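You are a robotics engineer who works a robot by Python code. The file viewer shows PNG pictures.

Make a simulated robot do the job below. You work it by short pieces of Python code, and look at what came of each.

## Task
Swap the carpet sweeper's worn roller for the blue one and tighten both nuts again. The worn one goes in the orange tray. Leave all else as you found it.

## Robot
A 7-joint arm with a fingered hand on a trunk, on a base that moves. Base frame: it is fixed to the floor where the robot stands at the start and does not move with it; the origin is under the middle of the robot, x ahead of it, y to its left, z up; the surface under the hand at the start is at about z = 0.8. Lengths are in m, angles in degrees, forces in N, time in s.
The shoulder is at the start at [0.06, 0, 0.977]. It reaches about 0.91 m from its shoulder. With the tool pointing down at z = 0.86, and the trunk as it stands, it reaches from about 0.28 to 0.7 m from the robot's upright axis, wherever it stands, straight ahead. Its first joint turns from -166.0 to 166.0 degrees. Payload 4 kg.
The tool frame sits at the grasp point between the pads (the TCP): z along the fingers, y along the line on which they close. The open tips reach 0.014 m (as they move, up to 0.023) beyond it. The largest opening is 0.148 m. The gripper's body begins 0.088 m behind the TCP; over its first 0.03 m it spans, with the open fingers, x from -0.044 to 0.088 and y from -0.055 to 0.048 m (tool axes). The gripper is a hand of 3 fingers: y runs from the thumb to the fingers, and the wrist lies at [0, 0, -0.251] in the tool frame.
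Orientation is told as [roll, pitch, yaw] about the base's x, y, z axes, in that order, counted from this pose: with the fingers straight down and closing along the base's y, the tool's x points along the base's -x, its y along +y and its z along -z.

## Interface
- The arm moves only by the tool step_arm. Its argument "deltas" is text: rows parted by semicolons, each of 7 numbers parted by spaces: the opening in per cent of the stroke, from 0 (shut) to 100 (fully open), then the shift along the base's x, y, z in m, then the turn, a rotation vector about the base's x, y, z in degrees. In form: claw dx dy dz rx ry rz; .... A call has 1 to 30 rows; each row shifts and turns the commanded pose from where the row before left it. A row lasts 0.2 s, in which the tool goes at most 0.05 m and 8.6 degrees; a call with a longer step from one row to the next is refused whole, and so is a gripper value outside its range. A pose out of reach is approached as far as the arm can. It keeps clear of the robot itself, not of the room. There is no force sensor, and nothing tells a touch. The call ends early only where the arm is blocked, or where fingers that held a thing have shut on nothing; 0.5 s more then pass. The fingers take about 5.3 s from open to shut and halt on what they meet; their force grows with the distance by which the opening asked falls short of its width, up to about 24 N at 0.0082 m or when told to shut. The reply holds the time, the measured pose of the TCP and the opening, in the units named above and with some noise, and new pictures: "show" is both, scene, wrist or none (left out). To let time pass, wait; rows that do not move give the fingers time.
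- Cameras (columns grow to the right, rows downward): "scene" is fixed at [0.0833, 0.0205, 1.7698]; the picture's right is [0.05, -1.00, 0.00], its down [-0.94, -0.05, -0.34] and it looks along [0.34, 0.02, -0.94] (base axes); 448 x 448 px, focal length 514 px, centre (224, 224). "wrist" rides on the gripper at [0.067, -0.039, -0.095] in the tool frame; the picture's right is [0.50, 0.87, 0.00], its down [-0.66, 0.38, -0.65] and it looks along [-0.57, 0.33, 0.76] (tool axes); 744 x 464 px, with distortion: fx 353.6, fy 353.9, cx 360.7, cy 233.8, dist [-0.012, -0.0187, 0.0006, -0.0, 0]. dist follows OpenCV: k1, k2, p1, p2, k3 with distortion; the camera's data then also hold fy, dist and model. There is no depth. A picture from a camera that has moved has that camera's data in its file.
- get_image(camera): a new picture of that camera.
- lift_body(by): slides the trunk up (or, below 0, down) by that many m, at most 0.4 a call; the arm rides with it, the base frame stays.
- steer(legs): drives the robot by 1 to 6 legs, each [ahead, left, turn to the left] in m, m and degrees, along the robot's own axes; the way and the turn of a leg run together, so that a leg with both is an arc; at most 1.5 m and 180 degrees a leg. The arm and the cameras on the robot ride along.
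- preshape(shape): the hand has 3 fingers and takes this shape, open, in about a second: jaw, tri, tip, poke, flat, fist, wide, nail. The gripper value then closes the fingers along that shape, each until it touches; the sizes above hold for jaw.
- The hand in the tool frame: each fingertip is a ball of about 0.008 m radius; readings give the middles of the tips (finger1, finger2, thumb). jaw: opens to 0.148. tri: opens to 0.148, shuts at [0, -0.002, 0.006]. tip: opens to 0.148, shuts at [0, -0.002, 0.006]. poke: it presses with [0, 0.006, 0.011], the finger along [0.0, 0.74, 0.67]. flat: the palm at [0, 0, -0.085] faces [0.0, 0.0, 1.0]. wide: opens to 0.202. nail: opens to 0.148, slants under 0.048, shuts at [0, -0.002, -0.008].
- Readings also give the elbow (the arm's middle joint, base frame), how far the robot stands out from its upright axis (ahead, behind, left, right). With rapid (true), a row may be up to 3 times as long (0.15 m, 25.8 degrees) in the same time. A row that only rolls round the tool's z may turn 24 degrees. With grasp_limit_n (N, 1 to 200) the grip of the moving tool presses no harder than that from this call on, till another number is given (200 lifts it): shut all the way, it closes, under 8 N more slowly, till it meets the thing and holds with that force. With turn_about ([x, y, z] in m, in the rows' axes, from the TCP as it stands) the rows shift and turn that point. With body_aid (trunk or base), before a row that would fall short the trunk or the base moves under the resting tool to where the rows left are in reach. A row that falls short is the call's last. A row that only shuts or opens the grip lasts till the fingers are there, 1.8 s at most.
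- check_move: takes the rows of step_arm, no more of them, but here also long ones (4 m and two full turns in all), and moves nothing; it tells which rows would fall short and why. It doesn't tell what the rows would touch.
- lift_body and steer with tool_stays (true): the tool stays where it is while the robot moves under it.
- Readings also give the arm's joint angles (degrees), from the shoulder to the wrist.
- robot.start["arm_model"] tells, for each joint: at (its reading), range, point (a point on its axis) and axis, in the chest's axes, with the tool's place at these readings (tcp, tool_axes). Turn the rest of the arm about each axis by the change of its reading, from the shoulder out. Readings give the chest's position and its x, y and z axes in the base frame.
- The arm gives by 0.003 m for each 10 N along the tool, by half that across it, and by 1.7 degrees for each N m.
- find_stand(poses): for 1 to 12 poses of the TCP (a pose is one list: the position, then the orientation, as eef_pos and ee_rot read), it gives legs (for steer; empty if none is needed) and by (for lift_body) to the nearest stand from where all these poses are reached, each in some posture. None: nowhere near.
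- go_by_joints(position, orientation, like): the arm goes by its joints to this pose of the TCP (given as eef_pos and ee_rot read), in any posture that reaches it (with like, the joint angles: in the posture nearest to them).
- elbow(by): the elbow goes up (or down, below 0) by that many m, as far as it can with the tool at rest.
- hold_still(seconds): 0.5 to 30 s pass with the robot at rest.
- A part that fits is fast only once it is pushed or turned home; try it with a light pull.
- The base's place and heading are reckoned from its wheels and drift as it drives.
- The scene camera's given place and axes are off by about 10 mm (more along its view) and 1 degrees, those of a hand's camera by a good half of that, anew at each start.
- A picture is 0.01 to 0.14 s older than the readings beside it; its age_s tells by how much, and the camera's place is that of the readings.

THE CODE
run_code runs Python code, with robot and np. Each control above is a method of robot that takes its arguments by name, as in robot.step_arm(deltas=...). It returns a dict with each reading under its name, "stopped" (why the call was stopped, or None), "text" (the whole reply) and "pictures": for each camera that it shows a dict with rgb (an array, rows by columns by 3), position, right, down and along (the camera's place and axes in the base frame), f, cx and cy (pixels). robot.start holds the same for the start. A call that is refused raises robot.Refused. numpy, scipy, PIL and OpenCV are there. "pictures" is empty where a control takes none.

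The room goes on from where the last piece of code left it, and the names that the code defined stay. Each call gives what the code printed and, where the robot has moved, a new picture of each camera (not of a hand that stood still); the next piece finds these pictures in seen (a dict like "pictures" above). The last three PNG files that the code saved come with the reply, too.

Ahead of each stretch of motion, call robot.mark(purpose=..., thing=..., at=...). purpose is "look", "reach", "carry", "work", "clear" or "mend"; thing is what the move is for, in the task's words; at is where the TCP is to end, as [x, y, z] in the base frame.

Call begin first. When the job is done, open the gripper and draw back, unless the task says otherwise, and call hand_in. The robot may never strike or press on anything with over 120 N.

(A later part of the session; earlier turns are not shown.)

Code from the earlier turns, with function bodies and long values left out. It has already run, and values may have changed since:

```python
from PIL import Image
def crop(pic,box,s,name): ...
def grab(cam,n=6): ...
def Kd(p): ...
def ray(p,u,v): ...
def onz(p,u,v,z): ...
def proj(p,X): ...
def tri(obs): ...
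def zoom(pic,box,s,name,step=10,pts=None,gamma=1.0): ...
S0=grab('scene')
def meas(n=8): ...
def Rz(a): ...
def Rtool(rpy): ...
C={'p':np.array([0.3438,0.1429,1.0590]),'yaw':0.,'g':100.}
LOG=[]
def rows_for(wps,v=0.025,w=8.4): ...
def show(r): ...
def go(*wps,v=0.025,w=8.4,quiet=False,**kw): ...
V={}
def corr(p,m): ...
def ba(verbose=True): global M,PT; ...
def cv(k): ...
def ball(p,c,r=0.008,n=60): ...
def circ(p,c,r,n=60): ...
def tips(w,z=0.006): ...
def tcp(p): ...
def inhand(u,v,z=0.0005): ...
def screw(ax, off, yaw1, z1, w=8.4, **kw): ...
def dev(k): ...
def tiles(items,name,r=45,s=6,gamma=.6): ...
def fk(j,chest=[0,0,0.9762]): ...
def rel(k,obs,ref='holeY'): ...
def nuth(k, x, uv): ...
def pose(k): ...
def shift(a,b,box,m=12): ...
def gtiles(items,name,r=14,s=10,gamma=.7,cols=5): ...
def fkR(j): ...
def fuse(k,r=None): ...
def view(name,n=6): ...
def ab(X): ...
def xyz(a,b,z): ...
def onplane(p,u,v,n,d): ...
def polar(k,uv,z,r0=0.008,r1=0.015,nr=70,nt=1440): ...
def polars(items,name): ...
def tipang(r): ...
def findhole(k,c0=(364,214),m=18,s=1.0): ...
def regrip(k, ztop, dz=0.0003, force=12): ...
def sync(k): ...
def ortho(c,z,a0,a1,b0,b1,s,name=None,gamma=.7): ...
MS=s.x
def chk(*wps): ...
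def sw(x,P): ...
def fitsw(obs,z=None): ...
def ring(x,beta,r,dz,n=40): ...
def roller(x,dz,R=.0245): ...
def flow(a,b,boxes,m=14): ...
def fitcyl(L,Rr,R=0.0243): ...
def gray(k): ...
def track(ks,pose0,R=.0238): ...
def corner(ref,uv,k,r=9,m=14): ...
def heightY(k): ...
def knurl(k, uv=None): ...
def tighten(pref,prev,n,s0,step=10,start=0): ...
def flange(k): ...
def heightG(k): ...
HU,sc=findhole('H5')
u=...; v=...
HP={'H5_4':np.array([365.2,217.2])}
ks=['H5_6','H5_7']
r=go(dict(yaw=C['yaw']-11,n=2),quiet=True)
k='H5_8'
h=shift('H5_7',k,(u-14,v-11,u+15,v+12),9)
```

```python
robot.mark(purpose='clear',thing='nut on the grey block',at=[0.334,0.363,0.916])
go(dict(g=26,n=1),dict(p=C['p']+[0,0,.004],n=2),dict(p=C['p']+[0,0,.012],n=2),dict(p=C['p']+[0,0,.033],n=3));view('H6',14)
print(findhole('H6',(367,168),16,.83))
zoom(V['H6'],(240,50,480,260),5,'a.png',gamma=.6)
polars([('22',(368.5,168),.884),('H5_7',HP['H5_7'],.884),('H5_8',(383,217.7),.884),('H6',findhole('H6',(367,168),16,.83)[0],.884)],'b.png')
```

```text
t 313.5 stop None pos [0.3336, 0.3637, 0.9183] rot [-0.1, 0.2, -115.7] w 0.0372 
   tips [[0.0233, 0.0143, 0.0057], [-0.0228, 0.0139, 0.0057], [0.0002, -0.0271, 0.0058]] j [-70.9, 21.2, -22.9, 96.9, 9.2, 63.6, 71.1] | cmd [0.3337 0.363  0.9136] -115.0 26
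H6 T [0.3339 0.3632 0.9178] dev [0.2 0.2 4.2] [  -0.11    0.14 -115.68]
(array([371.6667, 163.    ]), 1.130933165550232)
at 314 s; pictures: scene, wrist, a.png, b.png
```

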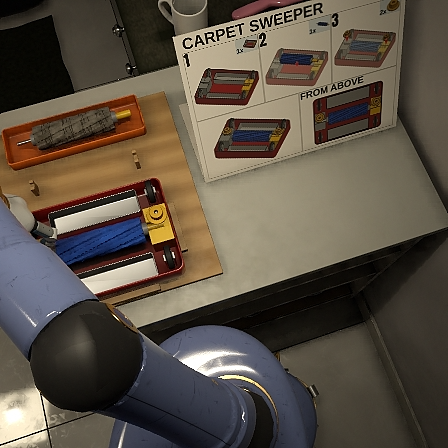

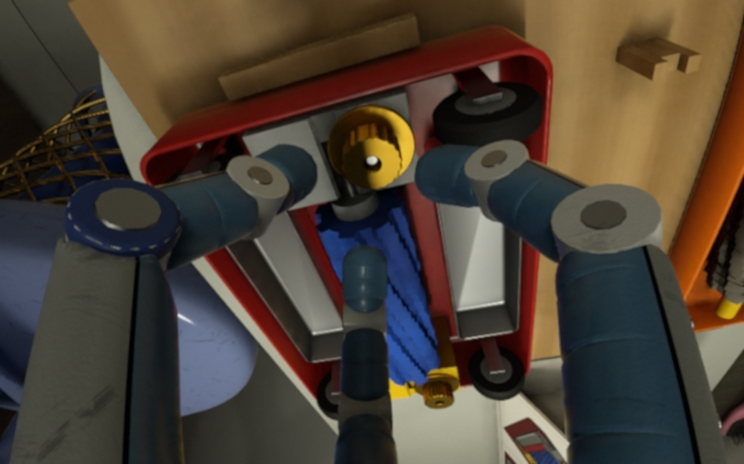

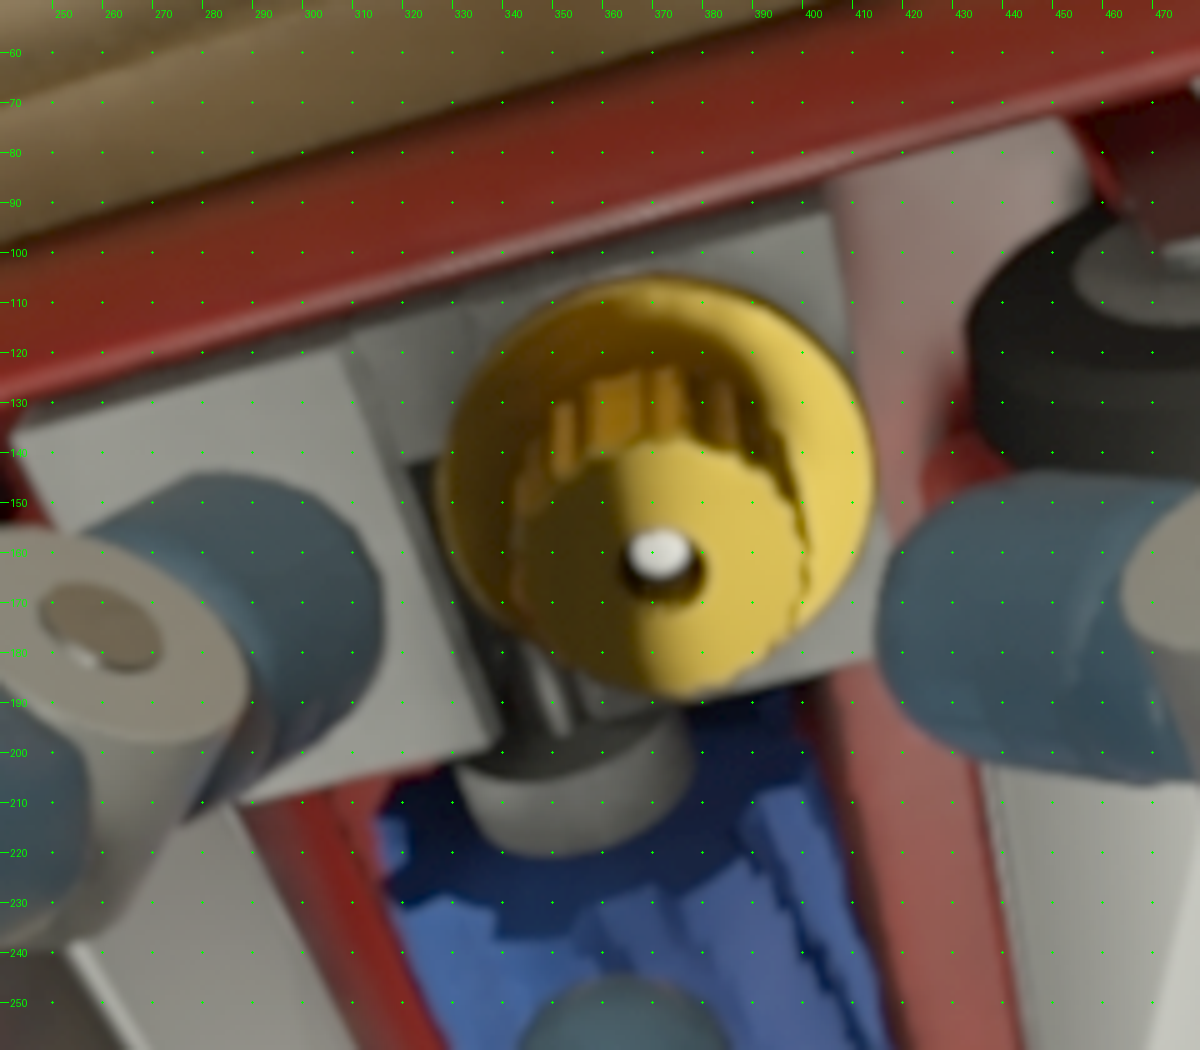

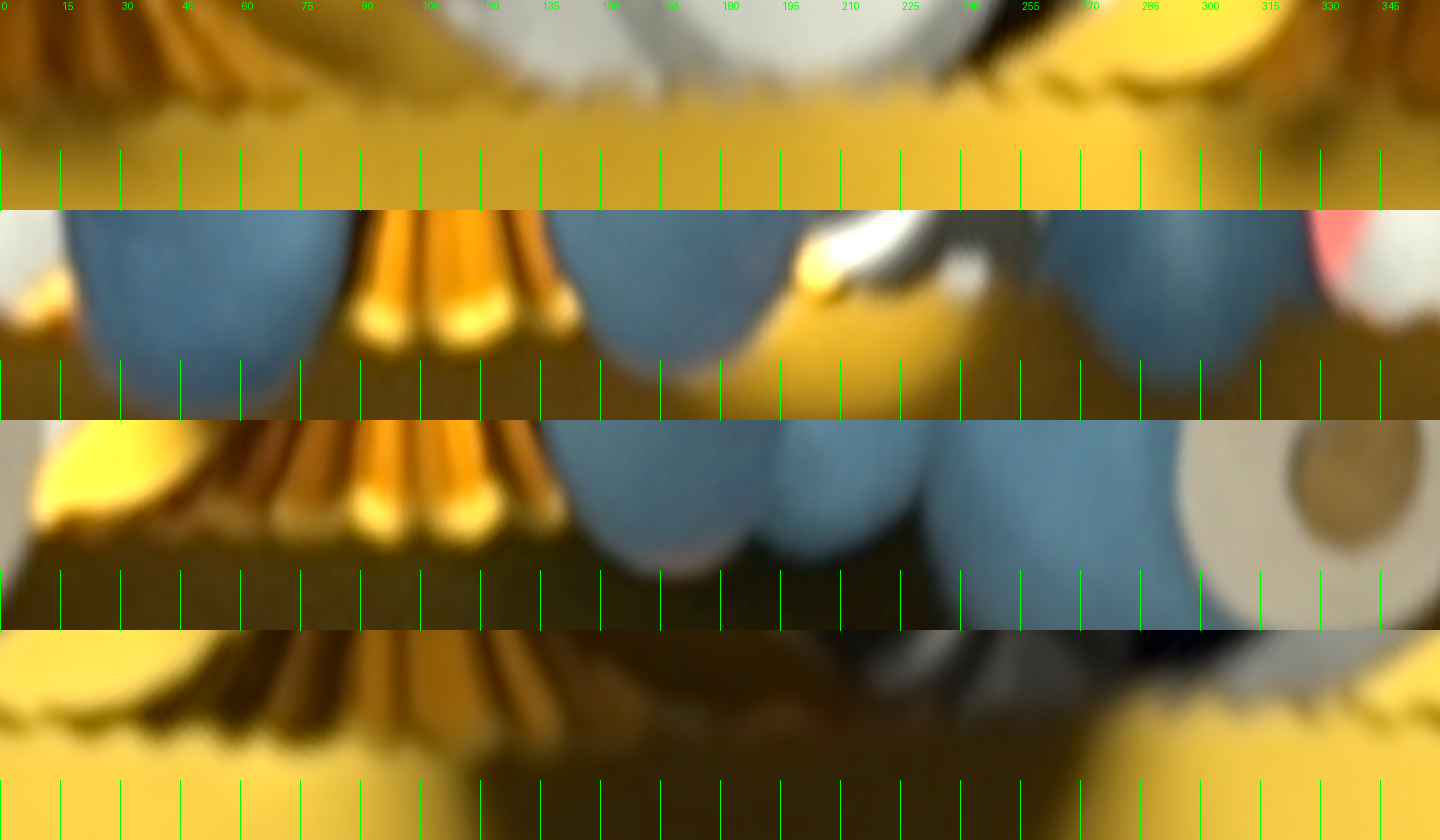

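```python
sync('H6')
robot.mark(purpose='clear',thing='carpet sweeper',at=[0.31,0.36,1.05])
go(dict(p=[0.33,0.363,0.96],g=100,n=5),dict(p=[0.31,0.36,1.05],n=12));r=LOG[-1][1];view('F',10)
SF=grab('scene',10)
zoom(V['F'],(0,0,744,464),2,'a.png',step=100,gamma=.7)
Image.fromarray(np.hstack([S0['rgb'],SF['rgb']])).resize((1792,896),Image.BICUBIC).save('b.png')
cF=corr(SF,MS)
for n,uv in [('boardFR',(163.5,92)),('boardNR',(224,273.3)),('trayNL',(8,164.5))]:
    V['_a']=S0;V['_b']=SF;u,v=int(uv[0]),int(uv[1]);u=max(u,14)
    print(n,shift('_a','_b',(u-7,v-7,u+8,v+8),6))
```

```text
t 317.4 stop None pos [0.3098, 0.3605, 1.0484] rot [-0.1, 0.1, -115.5] w 0.147 
   tips [[0.0708, 0.0414, 0.0061], [-0.0707, 0.0414, 0.0057], [0.0008, -0.0823, 0.0062]] j [-72.8, 14.0, -21.9, 82.6, 5.3, 84.3, 76.6] | cmd [0.31 0.36 1.05] -115.7 100
F T [0.3094 0.361  1.0492] dev [-0.6  1.  -0.8] [  -0.1     0.14 -115.57]
boardFR [ 0.53 -0.6   0.92]
boardNR [-1.16 -1.01  0.94]
trayNL [-0.13 -1.48  0.76]
at 317 s; pictures: scene, wrist, a.png, b.png
```

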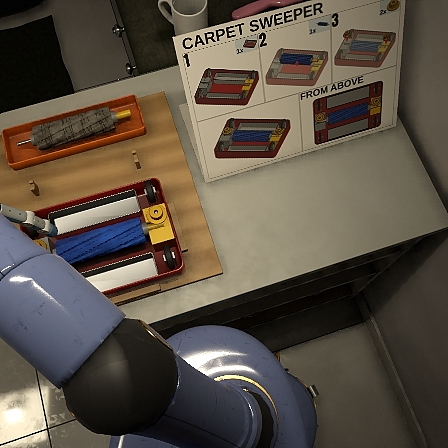

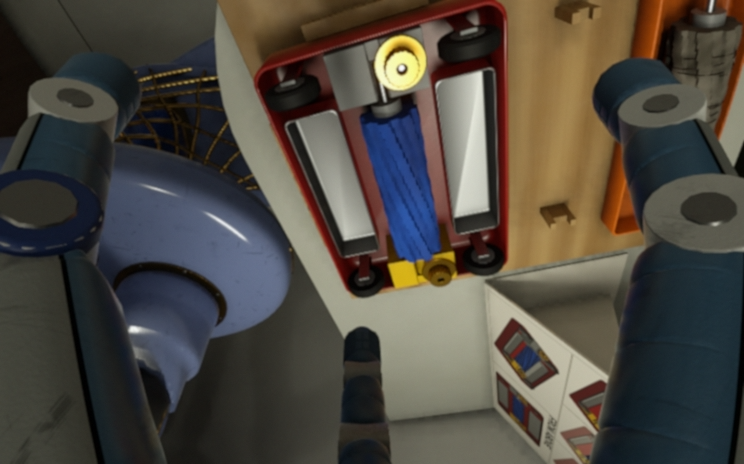

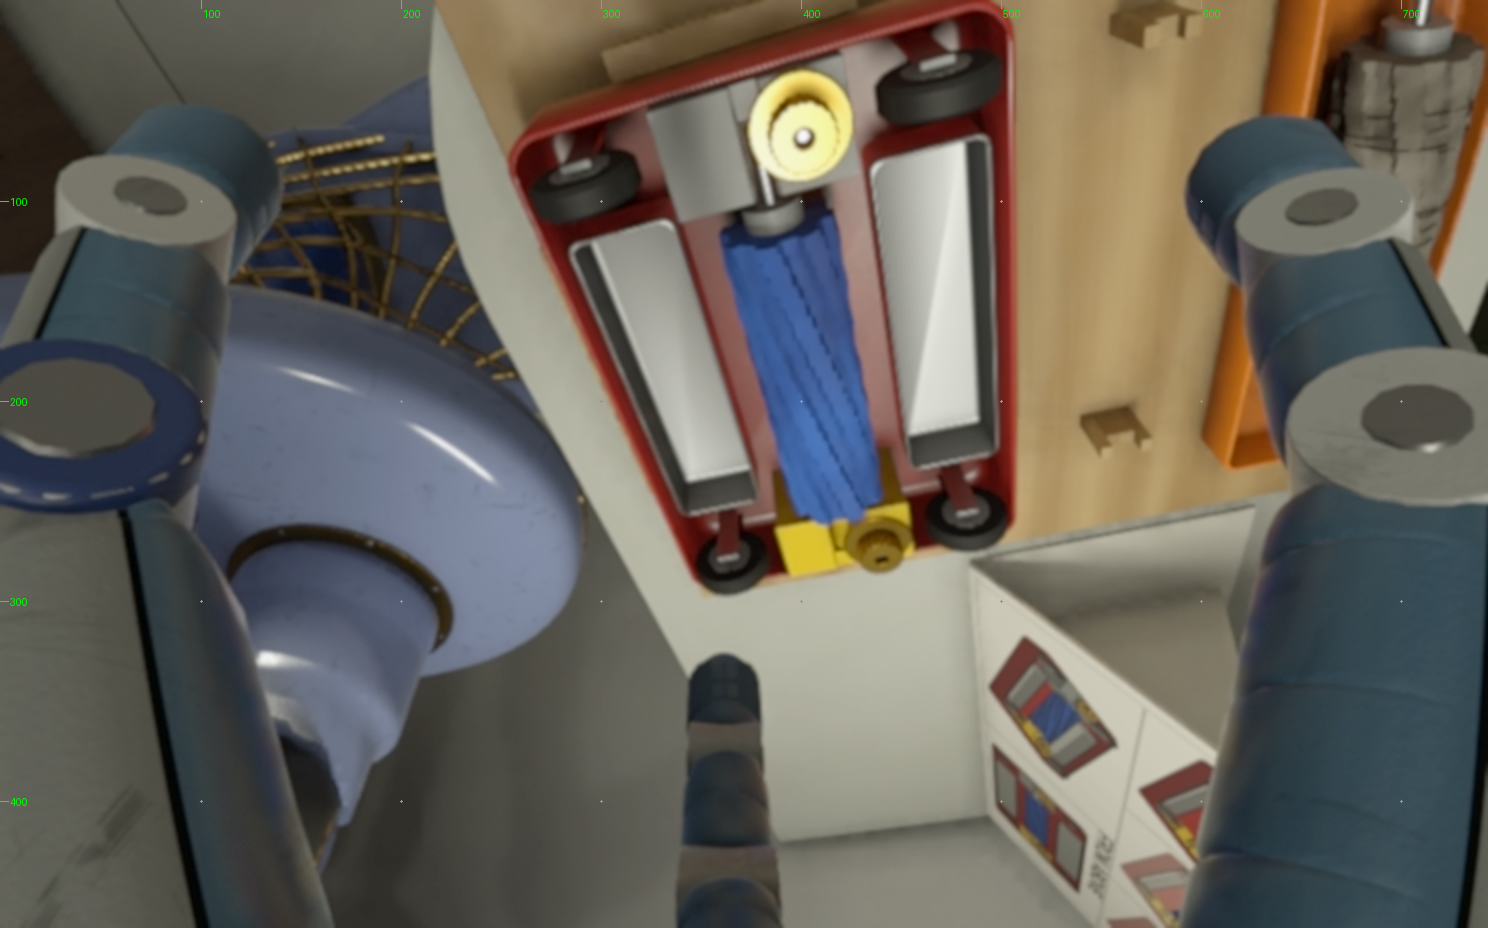

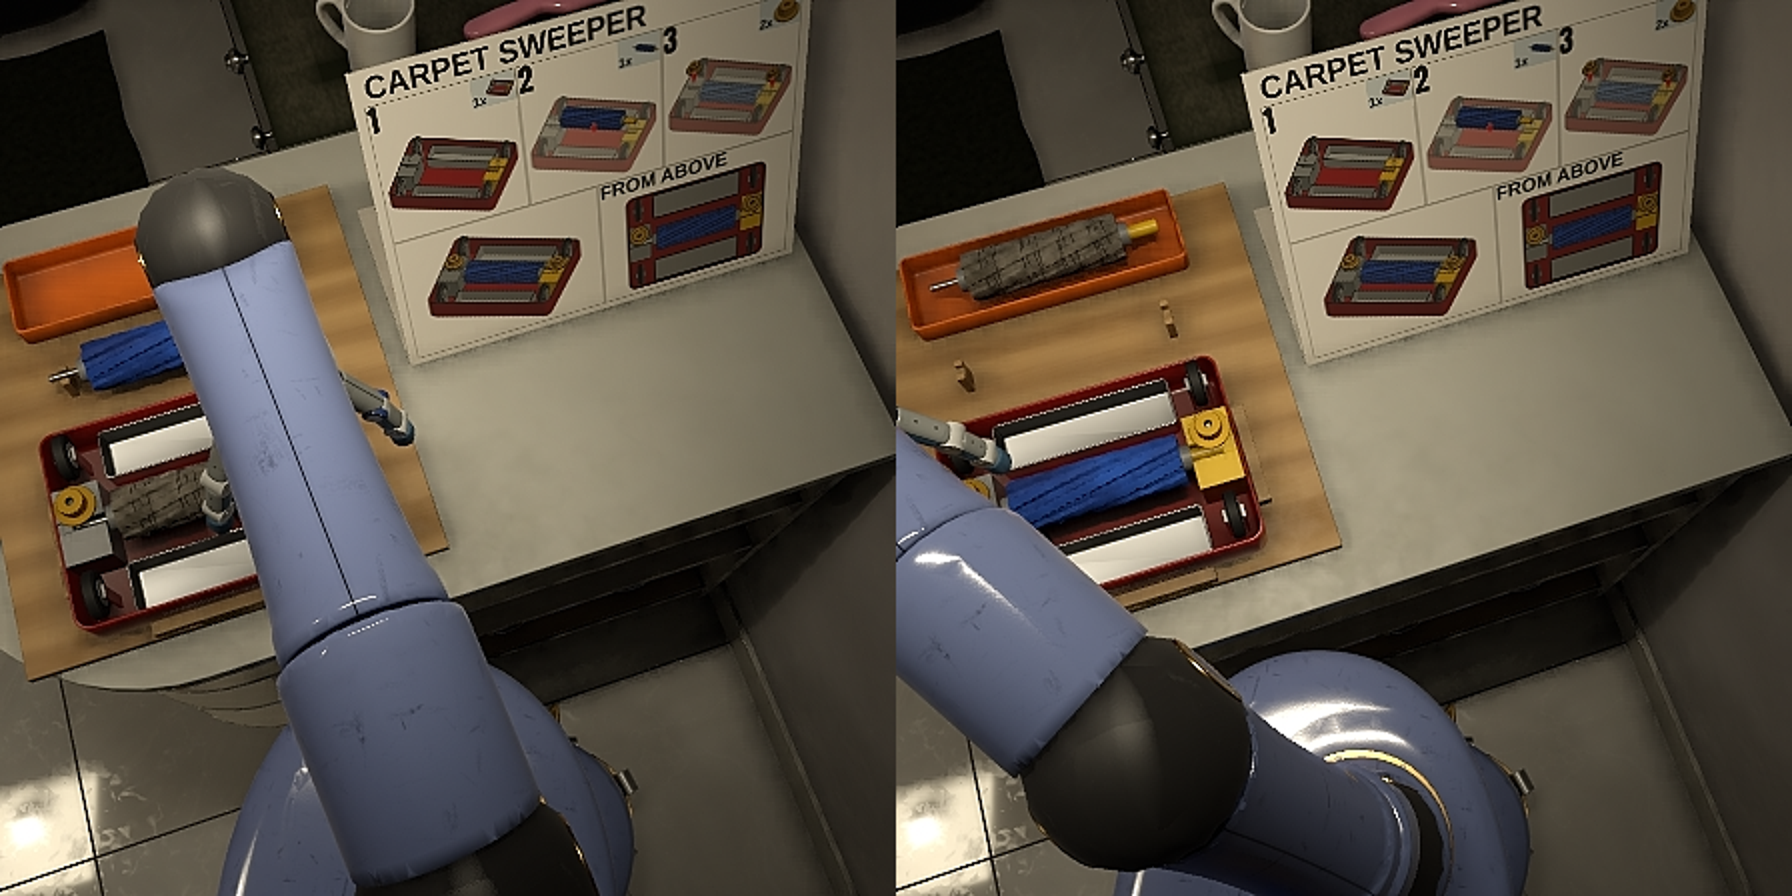

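Request:
hand_in()

```text
Handed in.
```

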